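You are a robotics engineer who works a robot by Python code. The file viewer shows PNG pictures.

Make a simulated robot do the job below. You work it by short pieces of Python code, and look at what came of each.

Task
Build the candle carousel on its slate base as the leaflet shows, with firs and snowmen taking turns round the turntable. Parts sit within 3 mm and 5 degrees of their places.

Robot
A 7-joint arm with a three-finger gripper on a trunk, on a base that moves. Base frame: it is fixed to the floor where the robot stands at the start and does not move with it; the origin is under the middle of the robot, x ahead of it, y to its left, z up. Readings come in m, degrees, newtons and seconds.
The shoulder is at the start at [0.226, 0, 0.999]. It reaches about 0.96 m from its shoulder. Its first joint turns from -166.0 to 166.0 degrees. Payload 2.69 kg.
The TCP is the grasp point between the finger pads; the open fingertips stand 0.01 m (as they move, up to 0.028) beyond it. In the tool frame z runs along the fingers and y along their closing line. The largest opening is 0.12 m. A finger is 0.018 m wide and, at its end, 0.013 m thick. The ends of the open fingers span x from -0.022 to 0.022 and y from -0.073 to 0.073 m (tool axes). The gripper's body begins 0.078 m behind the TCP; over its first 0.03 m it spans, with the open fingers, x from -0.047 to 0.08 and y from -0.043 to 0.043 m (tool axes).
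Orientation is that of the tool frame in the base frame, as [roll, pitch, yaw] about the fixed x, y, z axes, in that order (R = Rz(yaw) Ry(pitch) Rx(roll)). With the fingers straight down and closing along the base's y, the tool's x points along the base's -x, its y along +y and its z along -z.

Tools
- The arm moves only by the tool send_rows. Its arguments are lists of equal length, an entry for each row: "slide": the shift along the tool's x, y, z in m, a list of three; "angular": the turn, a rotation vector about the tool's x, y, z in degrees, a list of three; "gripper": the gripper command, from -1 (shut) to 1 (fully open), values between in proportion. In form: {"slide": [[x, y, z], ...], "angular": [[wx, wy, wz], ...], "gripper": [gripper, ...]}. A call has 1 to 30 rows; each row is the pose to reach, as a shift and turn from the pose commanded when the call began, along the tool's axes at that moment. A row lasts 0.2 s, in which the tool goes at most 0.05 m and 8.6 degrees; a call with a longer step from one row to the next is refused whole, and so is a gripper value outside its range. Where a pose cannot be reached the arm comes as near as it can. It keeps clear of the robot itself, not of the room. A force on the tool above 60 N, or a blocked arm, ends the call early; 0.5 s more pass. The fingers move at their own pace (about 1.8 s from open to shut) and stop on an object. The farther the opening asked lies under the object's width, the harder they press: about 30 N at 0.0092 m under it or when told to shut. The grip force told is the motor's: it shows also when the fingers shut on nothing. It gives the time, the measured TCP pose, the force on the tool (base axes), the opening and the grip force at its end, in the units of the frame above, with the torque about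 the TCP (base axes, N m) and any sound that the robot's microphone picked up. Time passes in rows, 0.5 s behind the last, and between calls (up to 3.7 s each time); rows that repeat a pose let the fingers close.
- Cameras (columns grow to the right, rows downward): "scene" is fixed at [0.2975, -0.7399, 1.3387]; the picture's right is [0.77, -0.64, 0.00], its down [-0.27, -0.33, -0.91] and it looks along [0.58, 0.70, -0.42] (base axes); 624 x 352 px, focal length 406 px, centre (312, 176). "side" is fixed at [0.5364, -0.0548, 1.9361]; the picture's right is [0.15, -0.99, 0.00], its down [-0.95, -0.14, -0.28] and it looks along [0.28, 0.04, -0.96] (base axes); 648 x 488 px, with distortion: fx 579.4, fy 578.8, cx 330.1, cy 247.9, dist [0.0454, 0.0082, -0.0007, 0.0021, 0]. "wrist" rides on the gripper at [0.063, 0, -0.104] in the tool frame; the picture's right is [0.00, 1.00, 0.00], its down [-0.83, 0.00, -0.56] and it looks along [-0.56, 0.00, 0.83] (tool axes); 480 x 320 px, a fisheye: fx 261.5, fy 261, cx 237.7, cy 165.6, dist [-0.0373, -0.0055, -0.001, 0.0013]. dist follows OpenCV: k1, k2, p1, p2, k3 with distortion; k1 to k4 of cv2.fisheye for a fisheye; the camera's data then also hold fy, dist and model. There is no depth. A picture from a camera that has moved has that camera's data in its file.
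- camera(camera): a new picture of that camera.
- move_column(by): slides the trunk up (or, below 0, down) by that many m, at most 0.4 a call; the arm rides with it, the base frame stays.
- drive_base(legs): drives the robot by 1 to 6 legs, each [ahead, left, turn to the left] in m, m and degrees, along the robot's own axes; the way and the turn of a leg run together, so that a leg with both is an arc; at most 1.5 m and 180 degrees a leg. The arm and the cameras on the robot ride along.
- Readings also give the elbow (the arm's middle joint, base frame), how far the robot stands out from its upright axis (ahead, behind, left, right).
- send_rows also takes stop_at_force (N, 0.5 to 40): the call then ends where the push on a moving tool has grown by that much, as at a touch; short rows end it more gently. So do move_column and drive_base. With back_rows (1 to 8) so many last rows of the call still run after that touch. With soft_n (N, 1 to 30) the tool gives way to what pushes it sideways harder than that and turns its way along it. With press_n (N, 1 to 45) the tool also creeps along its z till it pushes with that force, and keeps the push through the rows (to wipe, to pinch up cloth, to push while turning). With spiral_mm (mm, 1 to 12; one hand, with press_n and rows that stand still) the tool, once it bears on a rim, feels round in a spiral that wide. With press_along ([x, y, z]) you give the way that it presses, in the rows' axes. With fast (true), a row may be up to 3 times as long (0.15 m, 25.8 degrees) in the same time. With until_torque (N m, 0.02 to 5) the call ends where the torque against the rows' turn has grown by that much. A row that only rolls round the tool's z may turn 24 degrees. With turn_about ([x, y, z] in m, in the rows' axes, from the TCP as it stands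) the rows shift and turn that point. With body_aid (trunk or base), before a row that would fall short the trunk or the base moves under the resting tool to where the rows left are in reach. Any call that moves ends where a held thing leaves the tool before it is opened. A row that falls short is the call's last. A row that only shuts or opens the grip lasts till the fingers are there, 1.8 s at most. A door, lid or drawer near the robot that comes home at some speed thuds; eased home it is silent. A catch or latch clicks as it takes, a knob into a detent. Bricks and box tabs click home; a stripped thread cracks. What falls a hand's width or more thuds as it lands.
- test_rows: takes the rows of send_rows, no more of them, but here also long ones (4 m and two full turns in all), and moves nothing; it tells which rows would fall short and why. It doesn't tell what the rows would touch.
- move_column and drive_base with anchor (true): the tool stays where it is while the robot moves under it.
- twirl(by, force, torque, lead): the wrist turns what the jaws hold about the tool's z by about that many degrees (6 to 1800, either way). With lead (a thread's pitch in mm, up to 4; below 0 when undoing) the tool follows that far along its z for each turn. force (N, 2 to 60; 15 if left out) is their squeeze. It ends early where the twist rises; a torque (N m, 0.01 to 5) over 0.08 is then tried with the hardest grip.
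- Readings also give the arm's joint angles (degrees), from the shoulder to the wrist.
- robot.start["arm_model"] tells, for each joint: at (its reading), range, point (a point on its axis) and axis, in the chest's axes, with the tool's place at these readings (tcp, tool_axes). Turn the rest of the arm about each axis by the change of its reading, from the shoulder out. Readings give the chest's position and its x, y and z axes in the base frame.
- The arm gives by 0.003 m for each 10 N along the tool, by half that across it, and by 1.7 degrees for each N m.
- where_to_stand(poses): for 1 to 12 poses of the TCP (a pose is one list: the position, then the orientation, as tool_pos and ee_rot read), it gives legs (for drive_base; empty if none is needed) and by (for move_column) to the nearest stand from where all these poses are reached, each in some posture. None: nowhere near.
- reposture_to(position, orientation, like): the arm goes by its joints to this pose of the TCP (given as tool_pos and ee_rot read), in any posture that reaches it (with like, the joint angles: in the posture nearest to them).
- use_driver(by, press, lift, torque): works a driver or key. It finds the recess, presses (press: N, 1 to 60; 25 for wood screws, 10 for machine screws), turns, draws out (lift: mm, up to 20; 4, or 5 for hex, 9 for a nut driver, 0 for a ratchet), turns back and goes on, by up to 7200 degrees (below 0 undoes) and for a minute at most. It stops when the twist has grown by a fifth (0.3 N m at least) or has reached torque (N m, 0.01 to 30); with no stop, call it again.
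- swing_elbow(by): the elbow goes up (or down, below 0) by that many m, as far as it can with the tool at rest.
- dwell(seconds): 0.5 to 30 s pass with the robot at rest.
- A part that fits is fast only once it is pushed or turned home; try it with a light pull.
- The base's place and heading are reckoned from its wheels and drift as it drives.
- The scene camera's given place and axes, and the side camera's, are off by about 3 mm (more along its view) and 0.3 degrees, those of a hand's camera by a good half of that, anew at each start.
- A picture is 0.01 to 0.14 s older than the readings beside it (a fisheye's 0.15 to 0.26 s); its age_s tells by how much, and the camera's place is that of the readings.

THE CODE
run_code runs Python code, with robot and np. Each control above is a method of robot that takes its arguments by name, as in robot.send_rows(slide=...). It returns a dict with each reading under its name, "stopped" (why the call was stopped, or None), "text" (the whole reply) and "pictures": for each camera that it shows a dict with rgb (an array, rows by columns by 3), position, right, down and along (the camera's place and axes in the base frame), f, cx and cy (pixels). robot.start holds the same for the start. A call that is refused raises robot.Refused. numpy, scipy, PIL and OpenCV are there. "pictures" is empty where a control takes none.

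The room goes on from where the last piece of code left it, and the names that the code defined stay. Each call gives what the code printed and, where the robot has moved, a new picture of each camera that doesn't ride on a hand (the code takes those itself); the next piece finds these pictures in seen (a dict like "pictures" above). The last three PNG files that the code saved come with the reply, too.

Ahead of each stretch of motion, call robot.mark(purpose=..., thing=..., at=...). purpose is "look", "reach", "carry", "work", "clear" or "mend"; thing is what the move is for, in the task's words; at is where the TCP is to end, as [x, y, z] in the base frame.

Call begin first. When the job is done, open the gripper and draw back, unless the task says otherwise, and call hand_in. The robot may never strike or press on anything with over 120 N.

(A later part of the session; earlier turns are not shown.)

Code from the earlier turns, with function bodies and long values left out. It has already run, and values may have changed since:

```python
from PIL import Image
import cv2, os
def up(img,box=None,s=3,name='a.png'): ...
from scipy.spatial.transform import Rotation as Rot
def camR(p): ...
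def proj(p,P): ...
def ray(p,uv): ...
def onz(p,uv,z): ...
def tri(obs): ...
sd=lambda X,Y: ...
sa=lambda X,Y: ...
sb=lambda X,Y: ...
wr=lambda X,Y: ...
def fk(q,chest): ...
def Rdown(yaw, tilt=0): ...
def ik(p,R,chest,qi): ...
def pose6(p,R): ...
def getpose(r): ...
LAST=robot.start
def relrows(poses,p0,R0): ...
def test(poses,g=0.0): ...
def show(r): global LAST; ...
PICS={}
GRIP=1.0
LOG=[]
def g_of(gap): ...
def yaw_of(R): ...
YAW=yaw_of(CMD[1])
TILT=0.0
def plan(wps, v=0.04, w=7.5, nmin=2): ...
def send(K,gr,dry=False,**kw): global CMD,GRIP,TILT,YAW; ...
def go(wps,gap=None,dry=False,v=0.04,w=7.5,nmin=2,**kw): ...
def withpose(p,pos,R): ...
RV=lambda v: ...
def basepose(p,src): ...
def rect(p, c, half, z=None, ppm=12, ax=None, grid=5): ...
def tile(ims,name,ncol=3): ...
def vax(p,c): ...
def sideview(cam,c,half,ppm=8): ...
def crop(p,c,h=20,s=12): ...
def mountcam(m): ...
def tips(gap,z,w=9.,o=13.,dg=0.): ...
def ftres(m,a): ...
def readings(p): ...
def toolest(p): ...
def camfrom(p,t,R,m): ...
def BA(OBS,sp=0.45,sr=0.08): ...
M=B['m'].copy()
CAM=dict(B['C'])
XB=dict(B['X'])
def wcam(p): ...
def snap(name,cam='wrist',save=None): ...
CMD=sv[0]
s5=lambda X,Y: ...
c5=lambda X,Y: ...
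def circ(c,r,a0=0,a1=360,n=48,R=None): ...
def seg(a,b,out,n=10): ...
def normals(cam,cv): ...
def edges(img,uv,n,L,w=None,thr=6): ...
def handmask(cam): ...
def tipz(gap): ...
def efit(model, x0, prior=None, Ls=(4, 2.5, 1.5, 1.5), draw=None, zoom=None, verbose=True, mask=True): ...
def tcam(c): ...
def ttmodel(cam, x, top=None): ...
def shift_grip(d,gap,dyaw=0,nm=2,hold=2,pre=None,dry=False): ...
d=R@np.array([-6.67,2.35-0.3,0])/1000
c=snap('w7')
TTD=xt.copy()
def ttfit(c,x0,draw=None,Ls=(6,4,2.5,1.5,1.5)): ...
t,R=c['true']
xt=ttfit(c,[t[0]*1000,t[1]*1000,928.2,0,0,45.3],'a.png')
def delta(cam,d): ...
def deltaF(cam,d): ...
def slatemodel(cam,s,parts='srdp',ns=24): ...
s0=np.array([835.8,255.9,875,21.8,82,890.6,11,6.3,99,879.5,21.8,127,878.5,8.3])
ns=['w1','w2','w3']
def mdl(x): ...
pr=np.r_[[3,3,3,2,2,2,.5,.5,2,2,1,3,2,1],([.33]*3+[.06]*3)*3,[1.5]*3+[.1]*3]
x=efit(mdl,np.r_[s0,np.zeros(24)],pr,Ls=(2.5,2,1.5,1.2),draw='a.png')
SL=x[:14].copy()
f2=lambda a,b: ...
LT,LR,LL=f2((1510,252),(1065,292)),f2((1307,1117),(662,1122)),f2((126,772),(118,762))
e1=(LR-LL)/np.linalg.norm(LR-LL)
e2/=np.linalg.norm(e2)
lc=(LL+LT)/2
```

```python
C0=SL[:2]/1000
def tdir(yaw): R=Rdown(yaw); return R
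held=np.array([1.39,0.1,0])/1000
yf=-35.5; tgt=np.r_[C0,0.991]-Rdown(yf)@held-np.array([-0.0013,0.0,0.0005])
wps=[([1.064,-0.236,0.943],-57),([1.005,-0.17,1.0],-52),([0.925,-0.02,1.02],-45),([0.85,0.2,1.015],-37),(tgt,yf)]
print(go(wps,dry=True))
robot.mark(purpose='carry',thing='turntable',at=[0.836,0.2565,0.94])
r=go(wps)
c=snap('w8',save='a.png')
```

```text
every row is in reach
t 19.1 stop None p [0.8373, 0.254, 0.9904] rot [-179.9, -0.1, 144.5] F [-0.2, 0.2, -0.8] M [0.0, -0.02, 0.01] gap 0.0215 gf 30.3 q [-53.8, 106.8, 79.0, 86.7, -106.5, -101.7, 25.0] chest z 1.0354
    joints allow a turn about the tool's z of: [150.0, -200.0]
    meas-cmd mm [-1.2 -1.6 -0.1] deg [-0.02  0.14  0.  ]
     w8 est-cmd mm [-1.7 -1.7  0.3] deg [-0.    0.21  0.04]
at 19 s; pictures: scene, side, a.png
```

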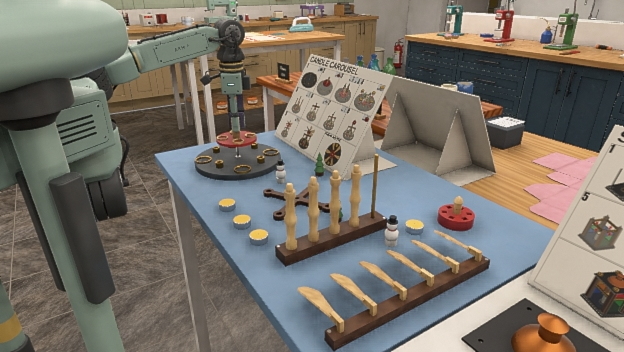

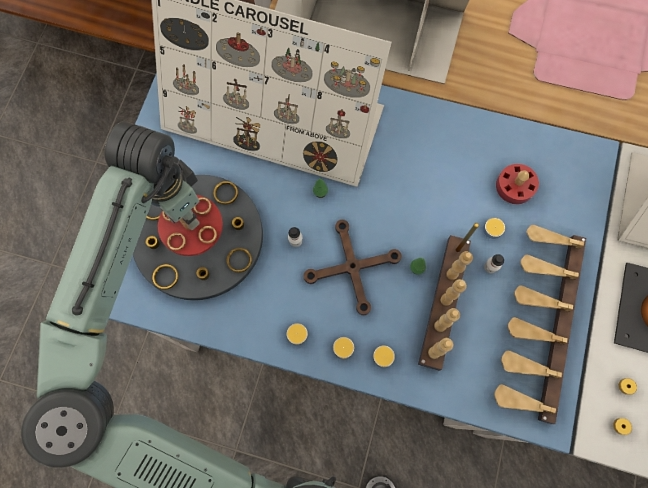

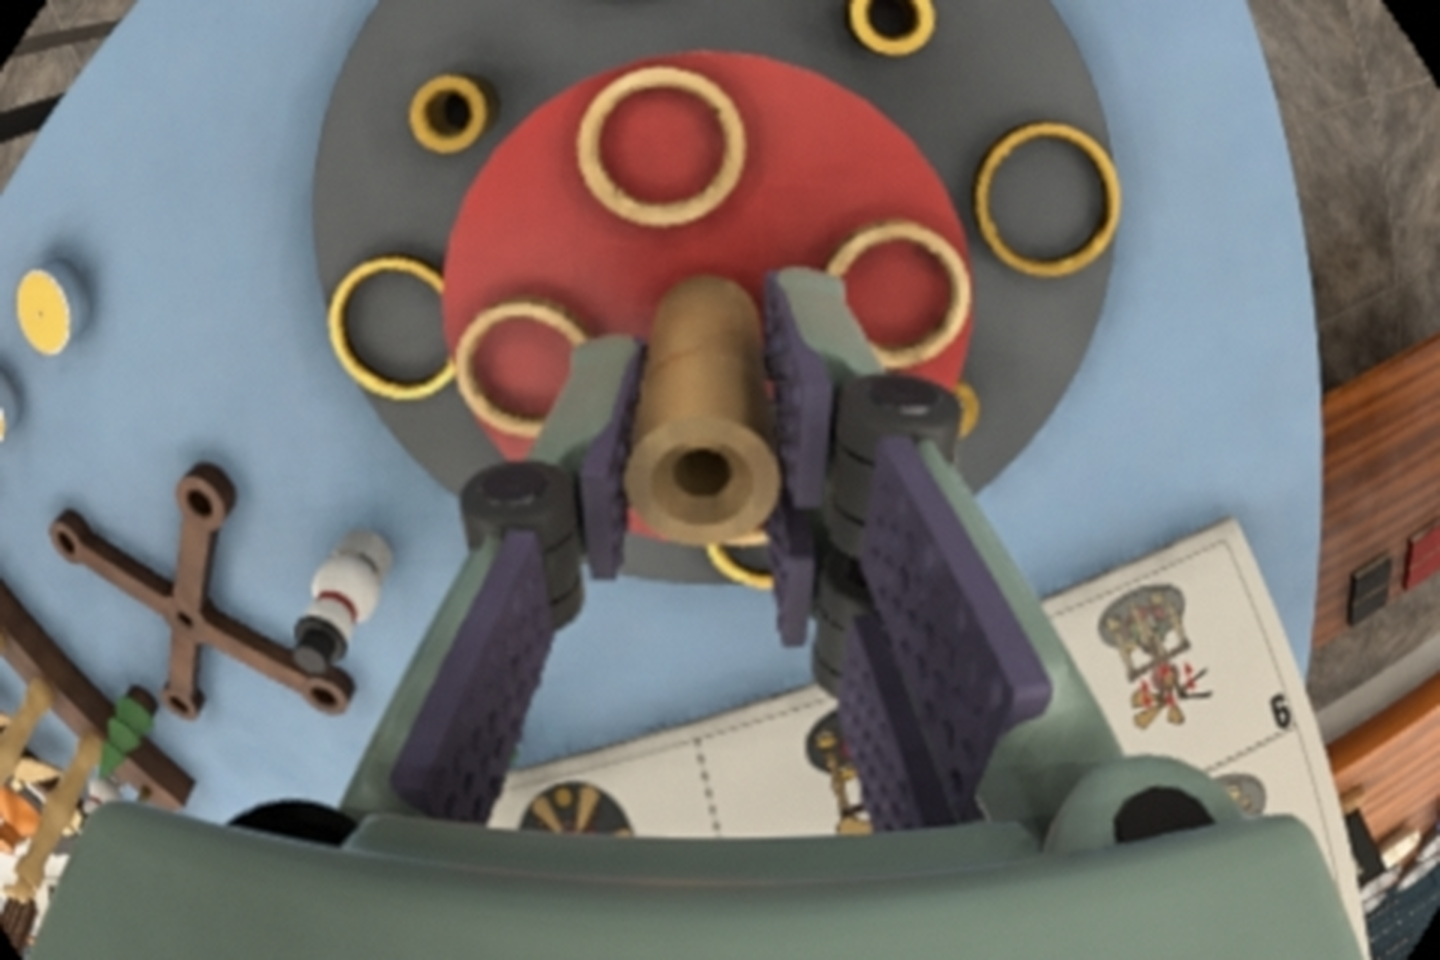

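```python
def occl(cam,hulls,grow=2):
    m=np.zeros(cam['rgb'].shape[:2],np.uint8)
    for P in hulls: cv2.fillConvexPoly(m,cv2.convexHull(np.round(proj(cam,P)).astype(np.int32)),1)
    return cv2.dilate(m,np.ones((2*grow+1,)*2,np.uint8))
def cyl(xy,z0,z1,r): return np.vstack([circ([xy[0],xy[1],z],r,n=24)[0] for z in(z0,z1)])
def pnp(cam,hulls=(),parts='srd',draw=None,Ls=(3,2,1.5,1.2),extra=None):
    c=dict(cam); c['occ']=occl(cam,hulls) if len(hulls) else None
    def mdl(d):
        q=delta(c,d); return slatemodel(q,SL,parts)+(extra(q) if extra else [])
    d=efit(mdl,np.zeros(6),np.array([1.0]*3+[.08]*3),Ls=Ls,draw=draw)
    q=delta(cam,d); print('   true-cmd mm',np.round((q['true'][0]-cam['cmd'][0])*1000,2),'deg',np.round(np.degrees(Rot.from_matrix(q['true'][1]@cam['cmd'][1].T).as_rotvec()),2)); return q
t,R=c['true']
q=pnp(c,[cyl(t,t[2]-0.062,t[2]-0.052,0.06)],draw='a.png')
t,R=q['true']; a=t+R@np.array([1.39,0.1,-8.9])/1000
xt=ttfit(q,np.r_[a*1000,0,0,67],'b.png',Ls=(3,2,1.5))
print('sleeve top in tool',R.T@(xt[:3]/1000-t)*1000)
bot=xt[:3]-RV([xt[3],xt[4],0])[:,2]*70; print('bottom',bot,'off',bot[:2]-SL[:2])
```

```text
fit n 162 mad px 0.08 inl 0.98 x [ 1.02  0.23 -1.12 -0.01 -0.02  0.01] sd [0.12 0.13 0.08 0.05 0.05 0.03]
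   true-cmd mm [-0.67 -1.44 -0.81] deg [-0.01  0.2   0.05]
   fit n 172 mad px 0.1 inl 0.97 x [836.99 255.04 998.55   0.04   0.45  67.24  11.12  58.37  62.42  57.39  40.28  15.01] sd [0.11 0.09 0.17 0.07 0.08 0.06 0.04 0.06 0.09 0.09 0.04 0.03]
sleeve top in tool [ 1.1973  0.1713 -8.8535]
bottom [836.4346 255.0845 928.5486] off [ 0.3066 -1.4407]
at 19 s; pictures: a.png, b.png
```

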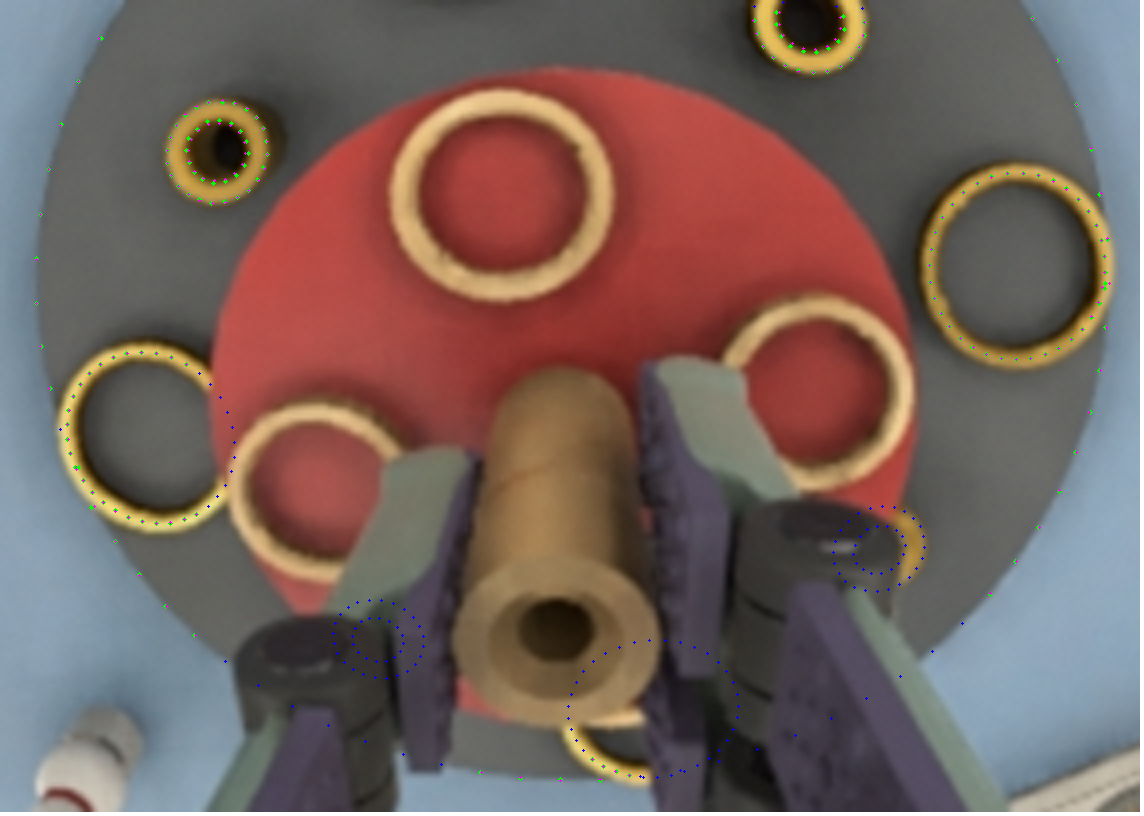

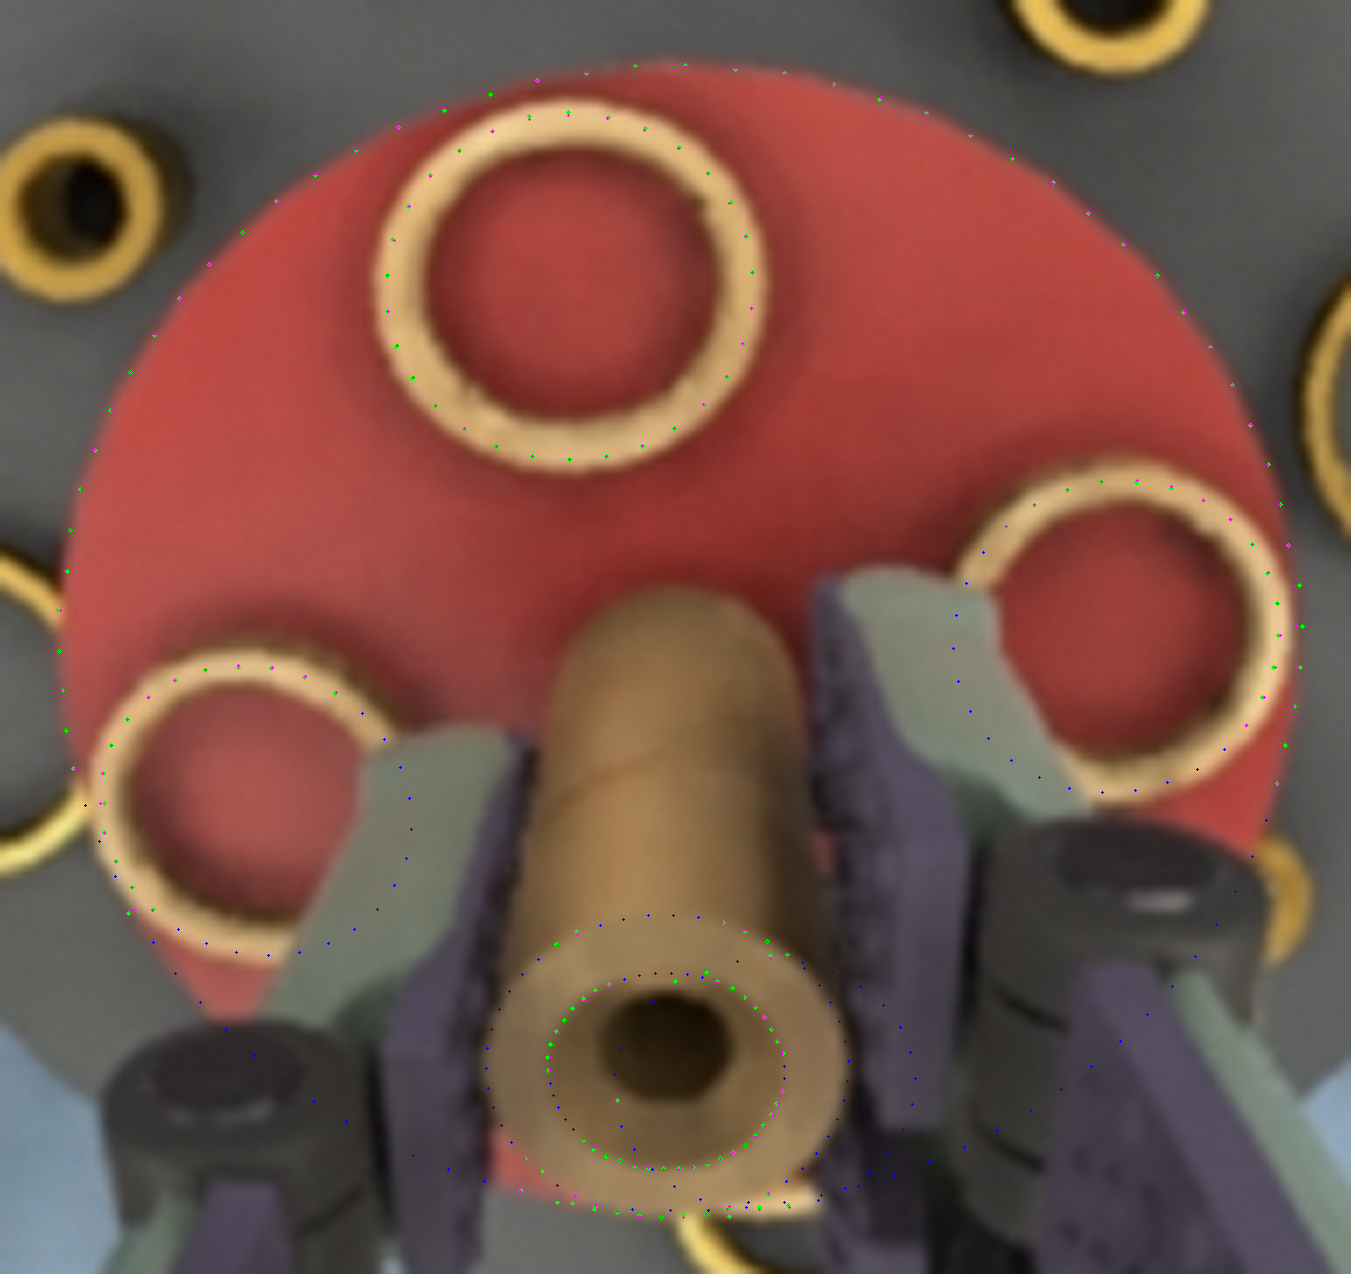

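```python
BIAS=q['true'][0]-CMD[0]
def resync(r,bias=None):
    # after a stop by force the commanded pose is where the tool stands
    global CMD
    if r['stopped']:
        CMD=[np.array(r['tool_pos'])-(BIAS if bias is None else bias),CMD[1]]
def descend(dxy,dz,force=5,dyaw=0,step=0.005,first=0.002,hold=0,**kw):
    p=CMD[0]+np.r_[dxy,0]; zs=np.r_[first,np.linspace(first,dz,int(np.ceil((dz-first)/step))+1)[1:]]
    K=[np.r_[p-[0,0,z],YAW+dyaw,TILT] for z in zs]; K+=[K[-1]]*hold
    r=send(np.array(K),[GRIP]*len(K),stop_at_force=force,**kw); resync(r); return r
r=descend([-0.0004,0.00145],0.054,force=5)
c=snap('w9'); t,R=c['true']
q=pnp(c,[cyl(t,t[2]-0.062,t[2]-0.052,0.06)],draw=None)
t,R=q['true']; a=t+R@np.array([1.2,0.17,-8.9])/1000
xt=ttfit(q,np.r_[a*1000,0,0,67],None,Ls=(3,2,1.5)); print('sleeve top in tool',R.T@(xt[:3]/1000-t)*1000)
up(c['rgb'],None,3,'a.png')
```

```text
t 22.2 stop stopped in row 12: the force on the tool changed by as much as was asked; the commanded pose now lies on the row's line, as far along as the tool got p [0.8382, 0.2539, 0.9398] rot [-179.7, 0.0, 144.3] F [0.4, -3.4, 1.0] M [-0.09, 0.02, 0.02] gap 0.0207 gf 28.6 q [-54.7, 102.7, 82.1, 90.1, -103.1, -97.9, 24.1] chest z 1.035
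    joints allow a turn about the tool's z of: [150.0, -200.0] | stopped in row 12: the force on the tool changed by as much as was asked; the commanded pose now lies on the row's line, as far along as the tool got
    meas-cmd mm [ 0.1 -3.2  3.3] deg [-0.24  0.17 -0.2 ]
     w9 est-cmd mm [-0.2 -0.6 -0.8] deg [-0.23  0.26 -0.13]
   fit n 174 mad px 0.09 inl 0.99 x [-0.26  0.95 -0.42  0.08 -0.04  0.09] sd [0.06 0.07 0.06 0.04 0.04 0.02]
   true-cmd mm [-0.46  0.31 -1.21] deg [-0.14  0.22 -0.04]
   fit n 168 mad px 0.08 inl 0.93 x [836.84 257.56 948.79  -0.87   0.27  72.02  11.11  58.32  62.46  57.41  40.29  14.53] sd [0.12 0.1  0.17 0.07 0.09 0.07 0.04 0.07 0.09 0.09 0.04 0.04]
sleeve top in tool [ 2.4075  0.5936 -9.3948]
at 22 s; pictures: scene, side, a.png
```

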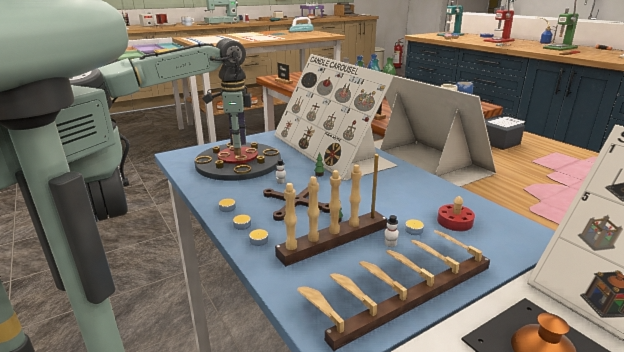

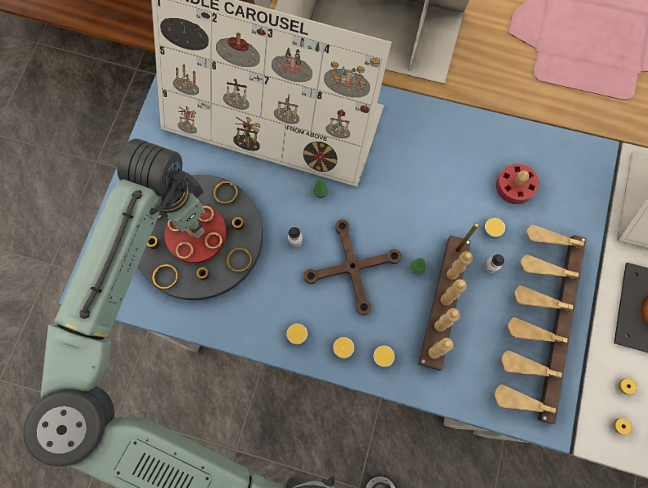

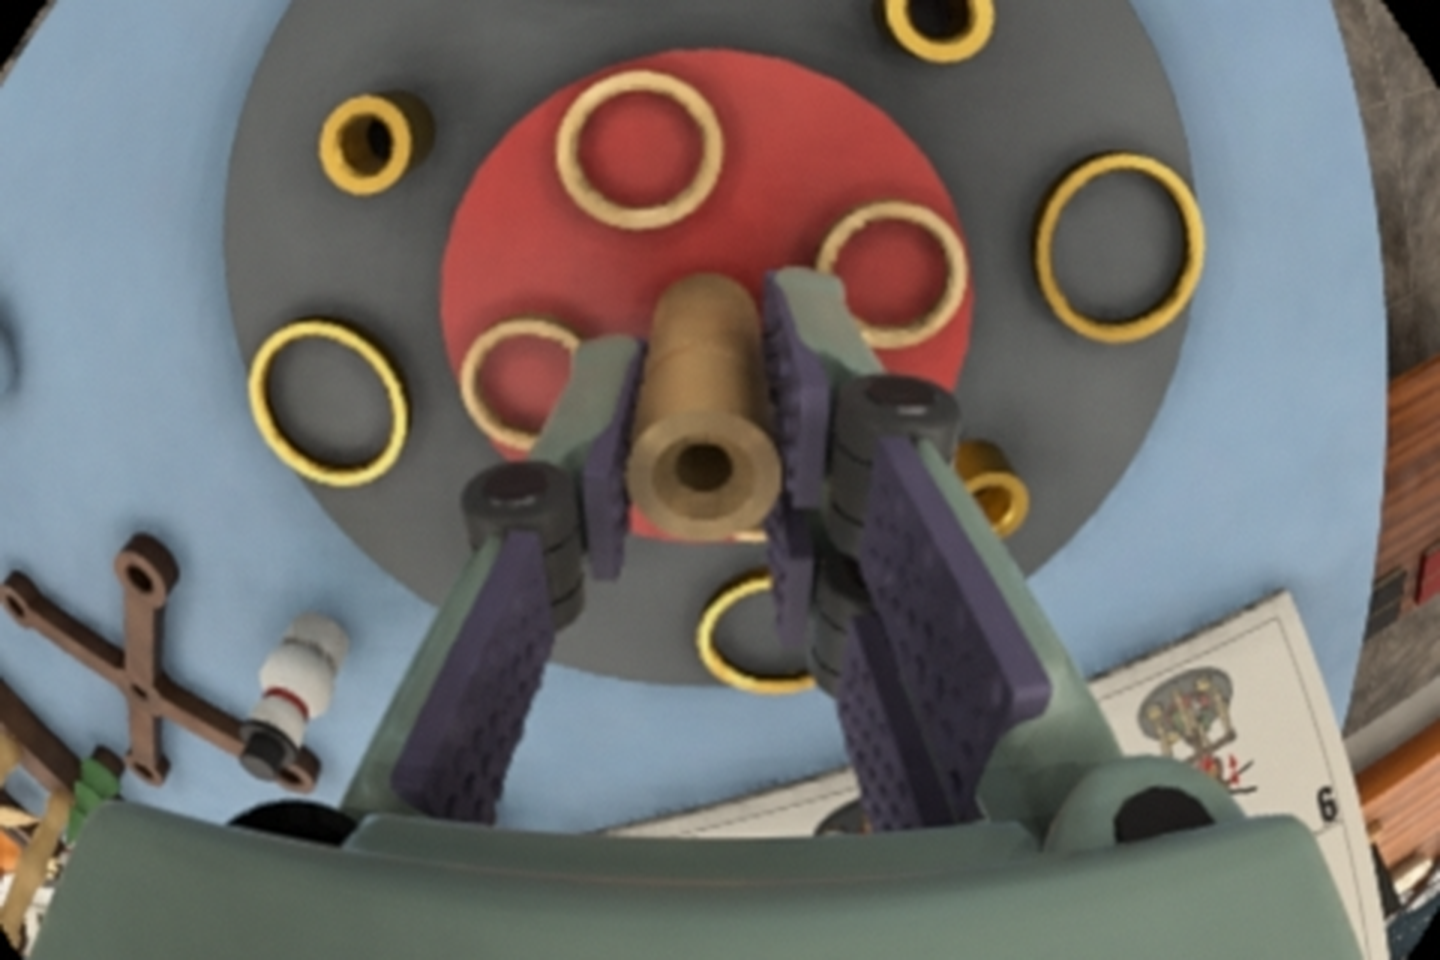

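```python
CMD[0]=np.r_[LOG[-1][0][:2],0.9392]
def resync(r):
    # after a stop by force the commanded pose lies on the row's line, as far along as the tool got
    if r['stopped']: CMD[0]=np.r_[CMD[0][:2],r['tool_pos'][2]]
def press(n,rows=4,dxy=(0,0),**kw):
    K=[np.r_[CMD[0]+np.r_[dxy,0],YAW,TILT]]*rows; z0=LAST['tool_pos'][2]
    r=send(np.array(K),[GRIP]*rows,press_n=n,**kw); print('    sank mm',round((z0-r['tool_pos'][2])*1000,1)); return r
robot.mark(purpose='work',thing='turntable',at=[0.837,0.2555,0.939])
r=press(8,4,dxy=(-0.0003,-0.0011))
c=snap('w10'); t,R=c['true']
q=pnp(c,[cyl(t,t[2]-0.062,t[2]-0.052,0.06)],draw=None)
xt=ttfit(q,xt[:6],None,Ls=(3,2,1.5)); t,R=q['true']; print('sleeve top in tool',R.T@(xt[:3]/1000-t)*1000)
c2=snap('c10','scene'); up(c2['rgb'],(185,115,295,185),12,'a.png')
```

```text
t 23.3 stop None p [0.8378, 0.2537, 0.9398] rot [179.9, 0.1, 144.1] F [2.0, -2.6, 8.4] M [0.02, -0.09, -0.03] gap 0.0207 gf 28.4 q [-55.0, 102.6, 81.9, 90.6, -102.8, -97.6, 23.9] chest z 1.0352
    mean force: [0.42, -2.71, 6.14] | joints allow a turn about the tool's z of: [150.0, -200.0]
    meas-cmd mm [-0.  -2.3  0.6] deg [ 0.02 -0.14 -0.4 ]
    sank mm 0.0
     w10 est-cmd mm [-0.6 -0.9  0.6] deg [ 0.03 -0.15 -0.21]
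   fit n 175 mad px 0.07 inl 0.98 x [ 0.8   0.47 -0.33 -0.04  0.01  0.07] sd [0.06 0.07 0.05 0.04 0.04 0.02]
   true-cmd mm [ 0.19 -0.47  0.23] deg [-0.01 -0.14 -0.13]
   fit n 173 mad px 0.09 inl 0.95 x [836.39 257.37 948.74  -0.71  -0.05  73.21  11.13  58.33  62.45  57.44  40.27  15.03] sd [0.12 0.1  0.17 0.07 0.1  0.05 0.04 0.06 0.09 0.09 0.04 0.03]
sleeve top in tool [ 2.3621  0.5839 -9.3102]
at 23 s; pictures: scene, side, a.png
```

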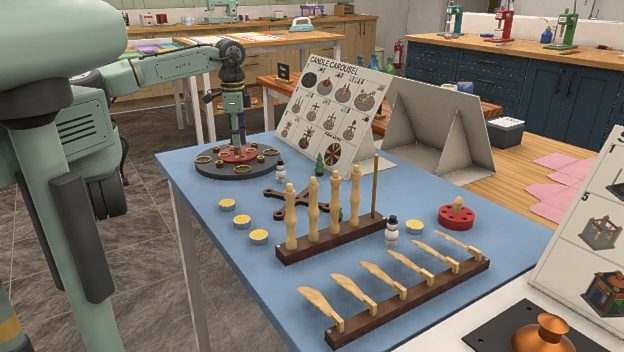

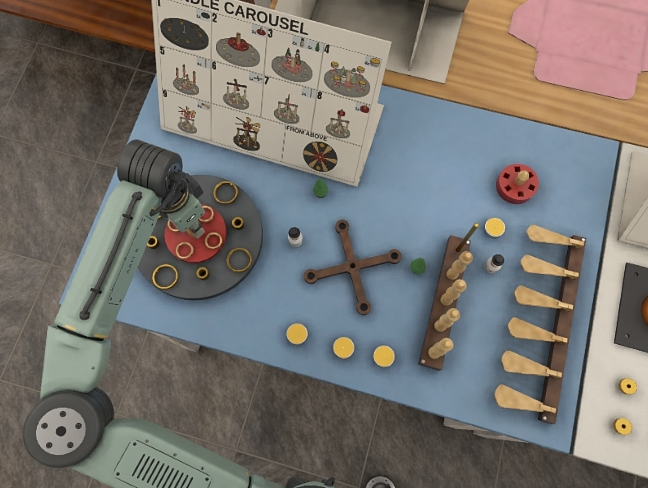

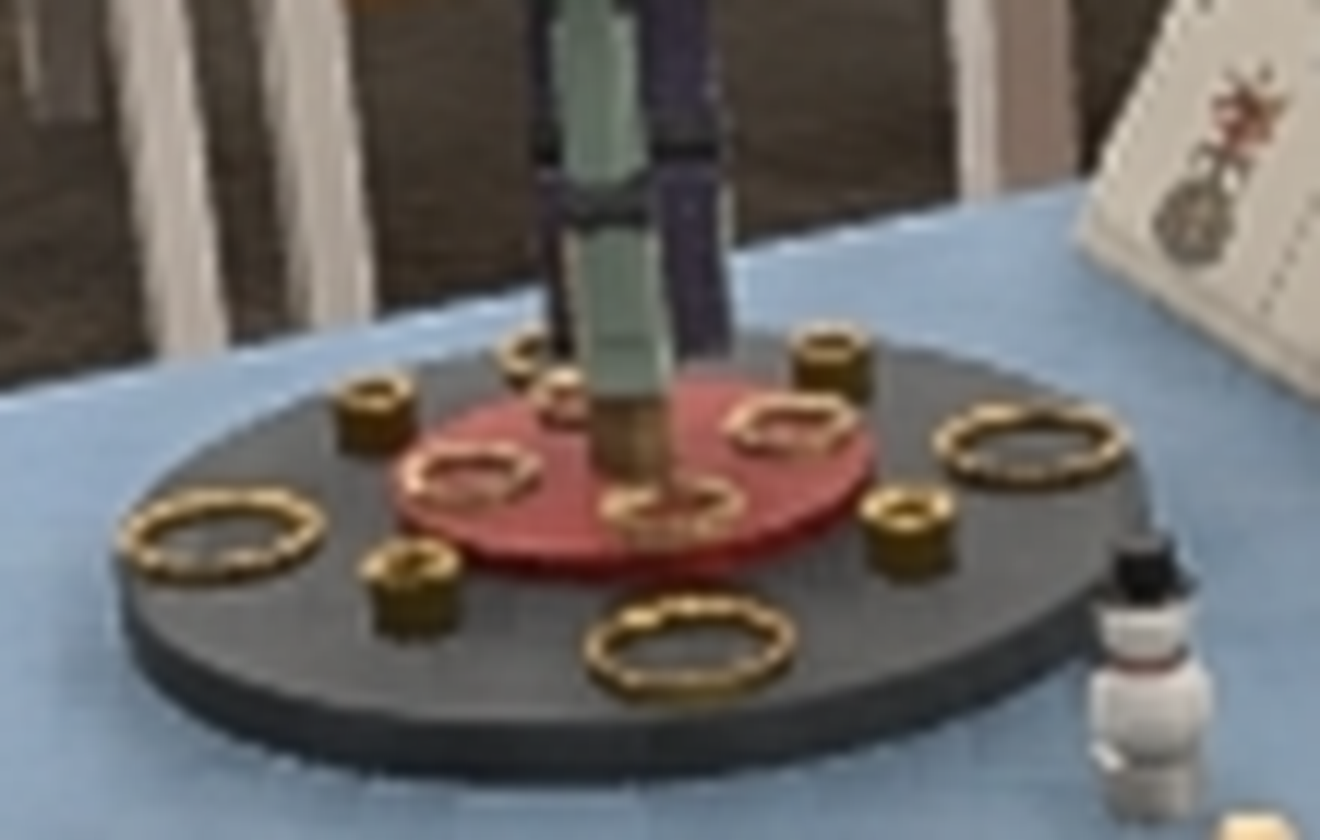

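```python
CAM['w10']=q
for n in('w8','w9'):
    t,R=CAM[n]['true']; CAM[n]=pnp(CAM[n],[cyl(t,t[2]-0.062,t[2]-0.052,0.06)])
CAM['w3']=pnp(dict(CAM['w3'])); CAM['w2']=pnp(dict(CAM['w2']))
def sil(cam,c,prof,R=None,n=6):
    # outline points of a turned shape: prof = [(r,z),...] in mm above c; returns two curves
    R=np.eye(3) if R is None else R; Cc=R.T@(cam['position']-c)*1000; rho=np.hypot(*Cc[:2]); tc=np.arctan2(Cc[1],Cc[0]); out=[]
    pr=np.array(prof,float); u=(np.arange(n*(len(pr)-1))+.5)/n; i=u.astype(int); f=(u-i)[:,None]; pts=pr[i]*(1-f)+pr[i+1]*f; d=pr[i+1]-pr[i]; d/=np.linalg.norm(d,axis=1)[:,None]
    nr,nz=d[:,1],-d[:,0]; cs=np.clip((nr*pts[:,0]+nz*(pts[:,1]-Cc[2]))/(nr*rho),-.999,.999)
    for sg in(1,-1):
        th=tc+sg*np.arccos(cs); e=np.c_[np.cos(th),np.sin(th),0*th]; Z=np.array([0,0,1.])
        P=c+(e*pts[:,:1]+Z*pts[:,1:])@R.T/1000; N=(e*nr[:,None]+Z*nz[:,None])@R.T
        out.append((P,N,np.cross(N,P-cam['position'])))
    return out
def sph(cam,c,r,a0=0,a1=360,n=40):
    v=c-cam['position']; D=np.linalg.norm(v); v=v/D; e1=np.array([0,0,1.])-v*v[2]; e1/=np.linalg.norm(e1); e2=np.cross(v,e1)
    return circ(c-v*r*r/D,r*np.sqrt(1-r*r/D/D),a0,a1,n,R=np.c_[e1,e2,v])   # angle 0 = up
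def az(cam,c): d=np.array(c)[:2]-cam['position'][:2]; return np.degrees(np.arctan2(d[1],d[0]))
tile([sideview(n,np.r_[XB['snow1'][:2],0.89],(20,45),9) for n in('w8','w9','w1','w3')],'a.png',4)
tile([sideview(n,np.r_[XB['fir1'][:2],0.89],(20,45),9) for n in('w4','w3','w1','scene')],'b.png',4)
for nm,uv,z in [('fir2 base',sd(924,410),0.872),('bl2 tip',sd(1232,398),0.925),('bl2 tipb',sd(1245,378),0.925),('bl1 tip',sd(1250,303),0.925),('bl3 tip',sd(1214,490),0.925)]: print(nm,onz(CAM['side'],uv,z))
print(tri([(CAM['side'],sd(1232,398)),(CAM['scene'],sb(790,546))]),tri([(CAM['side'],sd(1156,800)),(CAM['scene'],sb(105,833))]))
```

```text
fit n 162 mad px 0.08 inl 0.98 x [ 1.02  0.23 -1.12 -0.01 -0.02  0.01] sd [0.12 0.13 0.08 0.05 0.05 0.03]
   true-cmd mm [-0.67 -1.44 -0.81] deg [-0.01  0.2   0.05]
   fit n 174 mad px 0.09 inl 0.99 x [-0.26  0.95 -0.42  0.08 -0.04  0.09] sd [0.06 0.07 0.06 0.04 0.04 0.02]
   true-cmd mm [-0.46  0.31 -1.21] deg [-0.14  0.22 -0.04]
   fit n 218 mad px 0.07 inl 0.99 x [ 0.06  0.07 -0.34  0.01  0.01 -0.1 ] sd [0.19 0.12 0.31 0.06 0.05 0.03]
   true-cmd mm [-1.55 -1.21  0.46] deg [-0.07  0.14  0.26]
   fit n 374 mad px 0.08 inl 0.98 x [-0.12 -0.69  0.19  0.09  0.05  0.06] sd [0.09 0.13 0.13 0.04 0.04 0.03]
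   true-cmd mm [-1.33  0.64  1.34] deg [0.12 0.39 0.07]
fir2 base [ 0.8372 -0.1707  0.872 ]
bl2 tip [ 0.8571 -0.3451  0.925 ]
bl2 tipb [ 0.8708 -0.352   0.925 ]
bl1 tip [ 0.9187 -0.3523  0.925 ]
bl3 tip [ 0.7992 -0.338   0.925 ]
(array([ 0.8682, -0.3554,  0.8856]), [array([-0.7,  0.6]), array([ 0.9, -0.3])]) (array([ 0.6162, -0.3244,  0.8859]), [array([-1.4,  2. ]), array([ 2.5, -0.8])])
at 23 s; pictures: a.png, b.png
```

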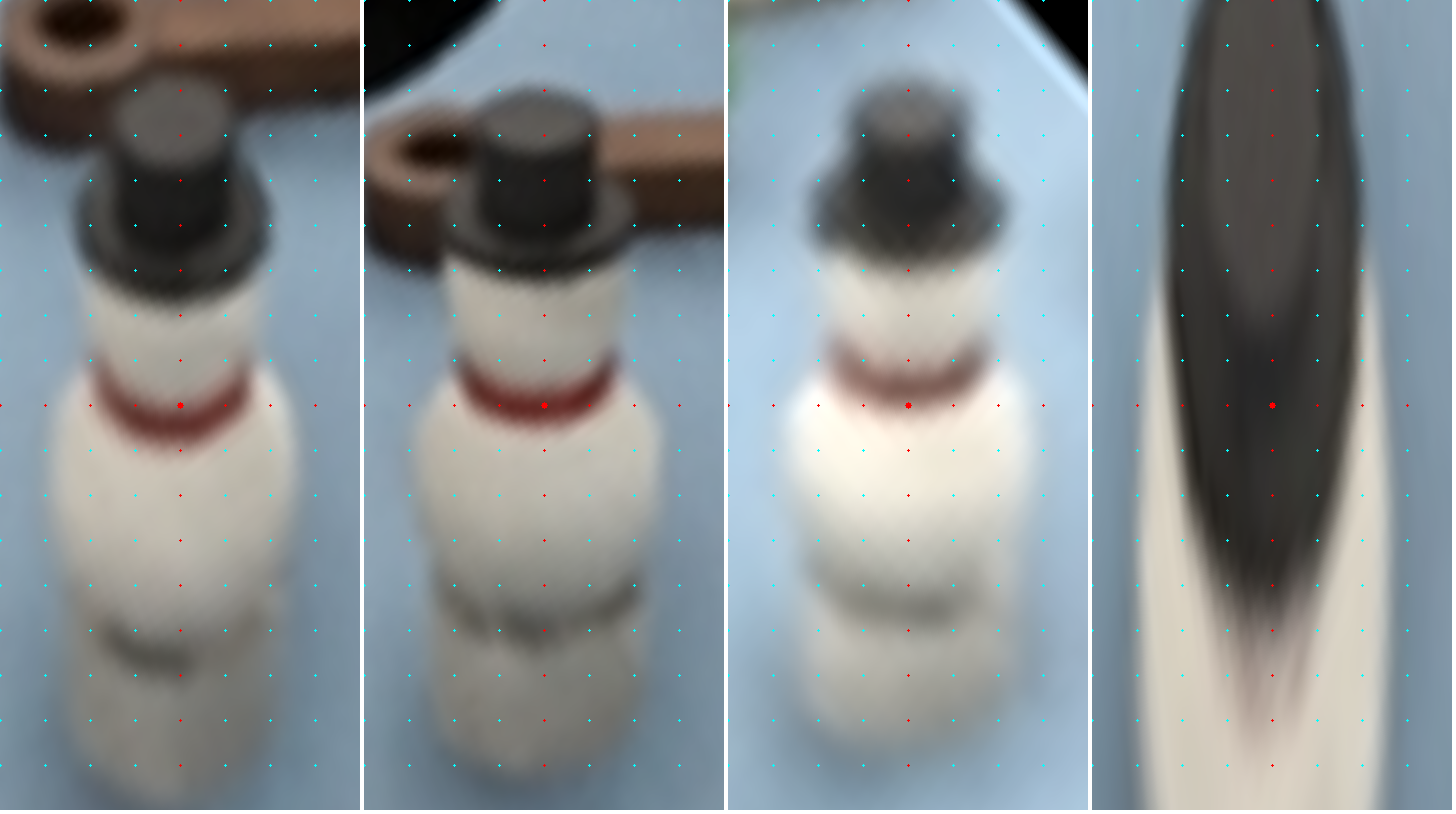

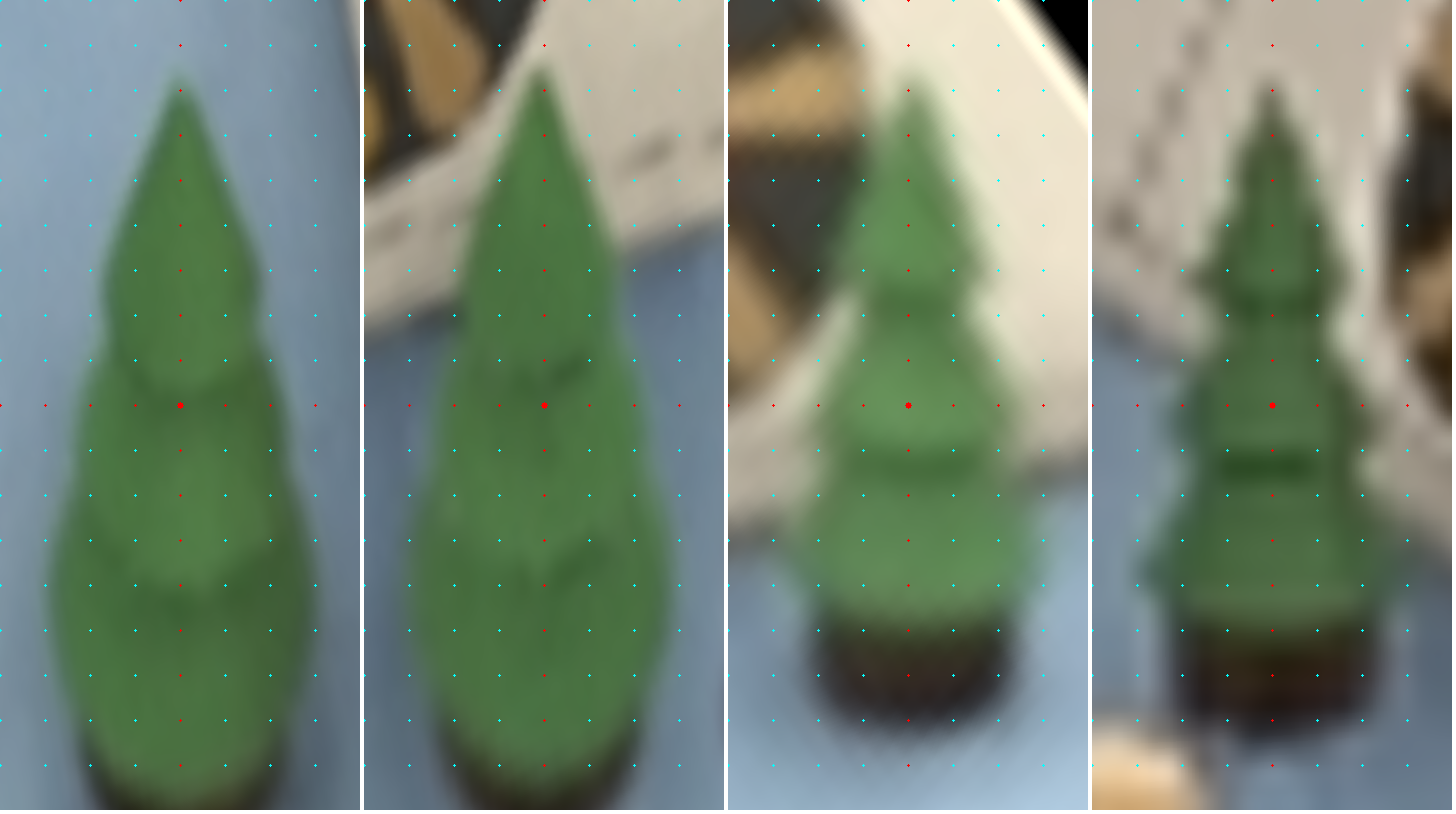

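```python
def snowmodel(cam,c,g,R=None):
    rb,rB,zB,rbr,zbr,rh,zh=g; R=np.eye(3) if R is None else R; Z=R[:,2]/1000; a=az(cam,c)
    return [(cam,circ(c+Z*zh,rh/1000,a-80,a+80,n=14,R=R),None),(cam,circ(c+Z*zbr,rbr/1000,a+50,a+115,n=8,R=R),[.33]*3),(cam,circ(c+Z*zbr,rbr/1000,a-115,a-50,n=8,R=R),[.33]*3),(cam,circ(c+Z*(zbr-1.5),rbr/1000,a+120,a+240,n=14,R=R),[.33]*3),
      (cam,sph(cam,c+Z*zB,rB/1000,55,120,10),[-1,0,.8]),(cam,sph(cam,c+Z*zB,rB/1000,240,305,10),[-1,0,.8]),(cam,circ(c,rb/1000,a+100,a+260,n=18,R=R),[-1,0,.8])]
def firmodel(cam,c,g,R=None):
    rb,r3,z3,r1,z1,zt=g; R=np.eye(3) if R is None else R; Z=R[:,2]/1000; a=az(cam,c); w=[.3,-.6,.9]
    o=[(cam,circ(c+Z*z3,r3/1000,a+75,a+125,n=8,R=R),w),(cam,circ(c+Z*z3,r3/1000,a-125,a-75,n=8,R=R),w),(cam,circ(c,rb/1000,a+130,a+230,n=12,R=R),[.2,.3,.5])]
    return o+[(cam,cv,w) for cv in sil(cam,c,[(r1*.92,z1+.08*(zt-z1)),(r1*.15,zt-.15*(zt-z1))],R,10)]
x=efit(lambda x:sum([snowmodel(CAM[n],x[:3]/1000,x[3:]) for n in('w8','w9','w10','w1')],[]),[855.8,68,857.3,12,13.5,26.5,10.7,54,6.7,63.5],np.array([3,3,2,1,1,2,1,2,1,2]),Ls=(2.5,2,1.5),draw='a.png',zoom=8)
SNOW=x[3:].copy(); snow1=x[:3]/1000
x=efit(lambda x:sum([firmodel(CAM[n],x[:3]/1000,x[3:]) for n in('w3','w4','w1')],[]),[964.1,35.8,857.3,12,15,13,8.7,46,70],np.array([3,3,2,1,1,2,1,.1,2]),Ls=(2.5,2,1.5),draw='b.png',zoom=8)
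FIR=x[3:].copy(); fir1=x[:3]/1000
```

```text
fit n 199 mad px 0.15 inl 0.92 x [856.41  66.84 857.79  11.5   13.7   24.81  10.87  53.35   6.38  64.11] sd [0.12 0.18 0.24 0.17 0.1  0.3  0.11 0.22 0.26 0.36]
   fit n 138 mad px 0.24 inl 0.91 x [964.44  35.62 859.74  12.47  14.6   11.3    7.84  46.    67.97] sd [0.06 0.06 0.33 0.21 0.07 0.46 0.19 0.1  0.53]
at 23 s; pictures: a.png, b.png
```

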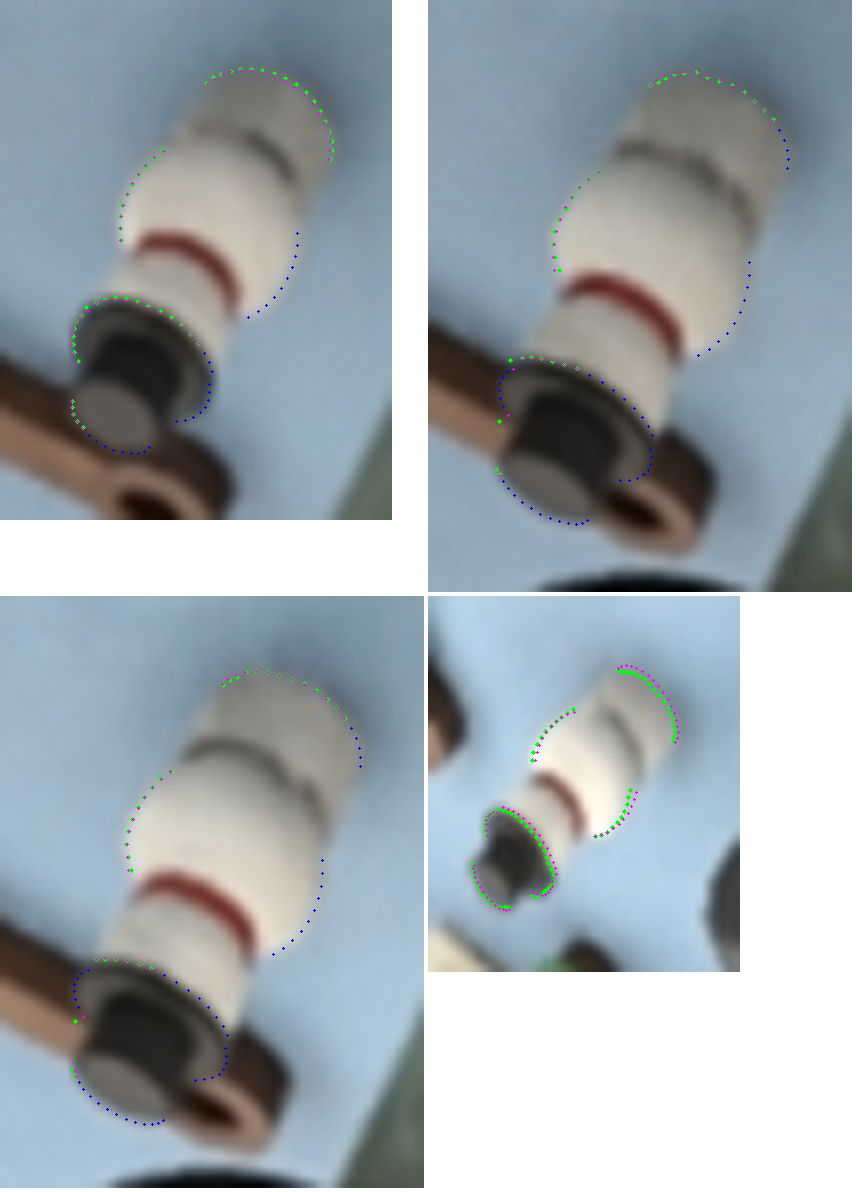

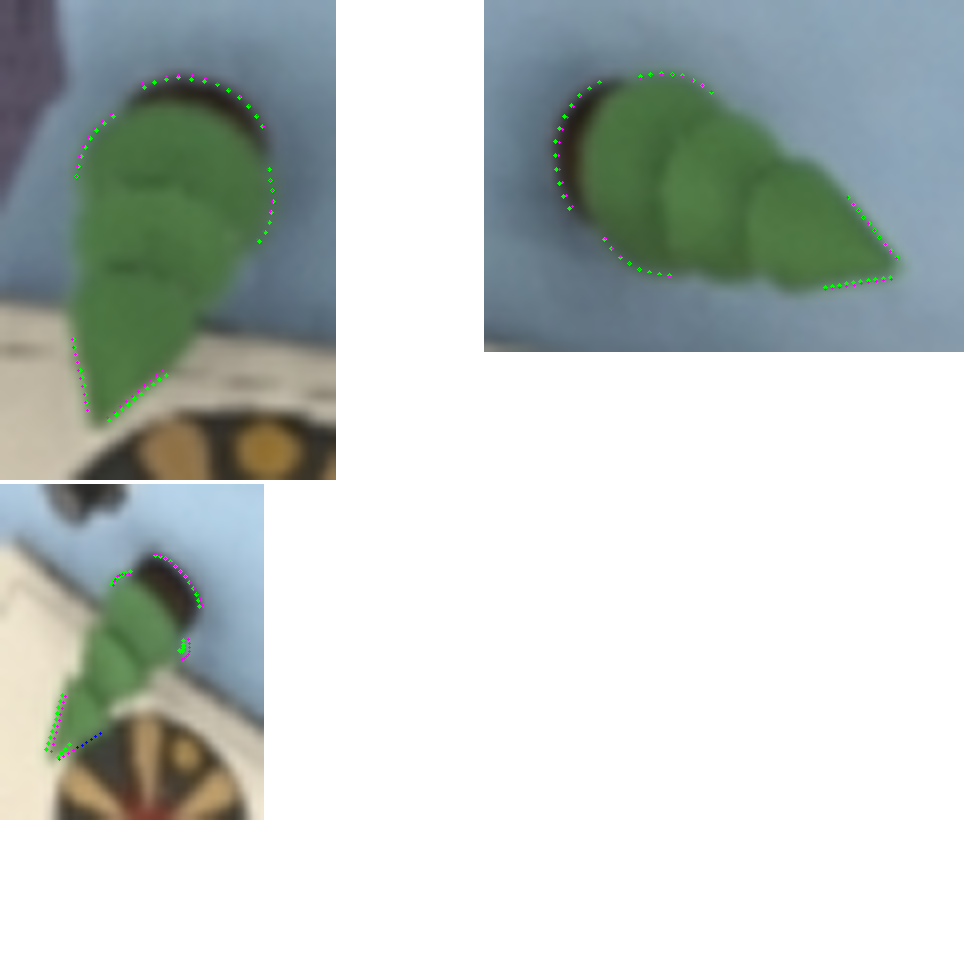

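```python
def sync(c):
    CMD[0]=c['true'][0].copy()
def release(gap,dz,dxy=(0,0),dyaw=0,v=0.03,pre=0.0):
    K=np.vstack([np.r_[CMD[0]+[0,0,pre],YAW,TILT],plan([(CMD[0]+[0,0,dz*0.6],YAW,TILT),(CMD[0]+np.r_[dxy,dz],YAW+dyaw,TILT)],v)])
    return send(K,[g_of(gap)]*len(K))
CMD[0]=CAM['w10']['true'][0]-[0,0,0.002]
robot.mark(purpose='clear',thing='turntable',at=[0.837,0.255,0.995])
r=release(0.046,0.058)
c=snap('w11'); q=pnp(c,[cyl(C0,0.879,0.892,0.06),cyl(C0,0.88,0.949,0.012)]); CAM['w11']=q; sync(q)
xt=ttfit(q,np.r_[SL[:2],948.7,0,0,73],'a.png',Ls=(4,3,2,1.5))
robot.mark(purpose='reach',thing='snowman',at=[0.856,0.067,0.9])
p=snow1[:2]+[0.001,0.001]
r=go([(np.r_[p[0]-0.002,p[1]+0.03,0.992],18),(np.r_[p,0.965],25),(np.r_[p,0.8995],25)],gap=0.048,v=0.032)
c=snap('w12',save='b.png')
```

```text
t 26.1 stop None p [0.8375, 0.2542, 0.9943] rot [-179.9, 0.1, 144.2] F [-0.3, 0.5, -0.7] M [-0.03, 0.02, 0.01] gap 0.0464 gf 0.0 q [-53.8, 106.6, 78.5, 86.3, -106.3, -102.1, 25.3] chest z 1.0351
    joints allow a turn about the tool's z of: [140.0, -200.0]
    meas-cmd mm [-0.5 -1.3 -1.1] deg [-0.14 -0.02 -0.3 ]
     w11 est-cmd mm [ 0.3 -1.  -1. ] deg [-0.12  0.02 -0.15]
   fit n 212 mad px 0.08 inl 0.98 x [-0.24  1.29 -0.56  0.07 -0.06  0.07] sd [0.12 0.12 0.08 0.05 0.05 0.03]
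   true-cmd mm [ 0.08  0.3  -1.53] deg [-0.05 -0.04 -0.08]
   fit n 244 mad px 0.07 inl 0.97 x [836.73 256.75 948.44  -0.14   0.15  73.37  11.12  58.36  62.42  57.42  40.28  14.59] sd [0.09 0.08 0.22 0.06 0.06 0.05 0.03 0.07 0.09 0.09 0.04 0.03]
t 29.2 stop None p [0.8547, 0.0688, 0.8995] rot [-180.0, -0.2, -155.2] F [-0.3, 0.4, -0.4] M [0.01, -0.01, -0.01] gap 0.0482 gf 0.0 q [-42.6, 106.6, 87.6, 105.8, -106.9, -87.9, -62.5] chest z 1.0346
    joints allow a turn about the tool's z of: [230.0, -110.0]
    meas-cmd mm [-2.7  1.  -0. ] deg [-0.08  0.18 -0.2 ]
     w12 est-cmd mm [-1.9  0.2  0.3] deg [-0.12  0.19 -0.1 ]
at 29 s; pictures: scene, side, a.png, b.png
```

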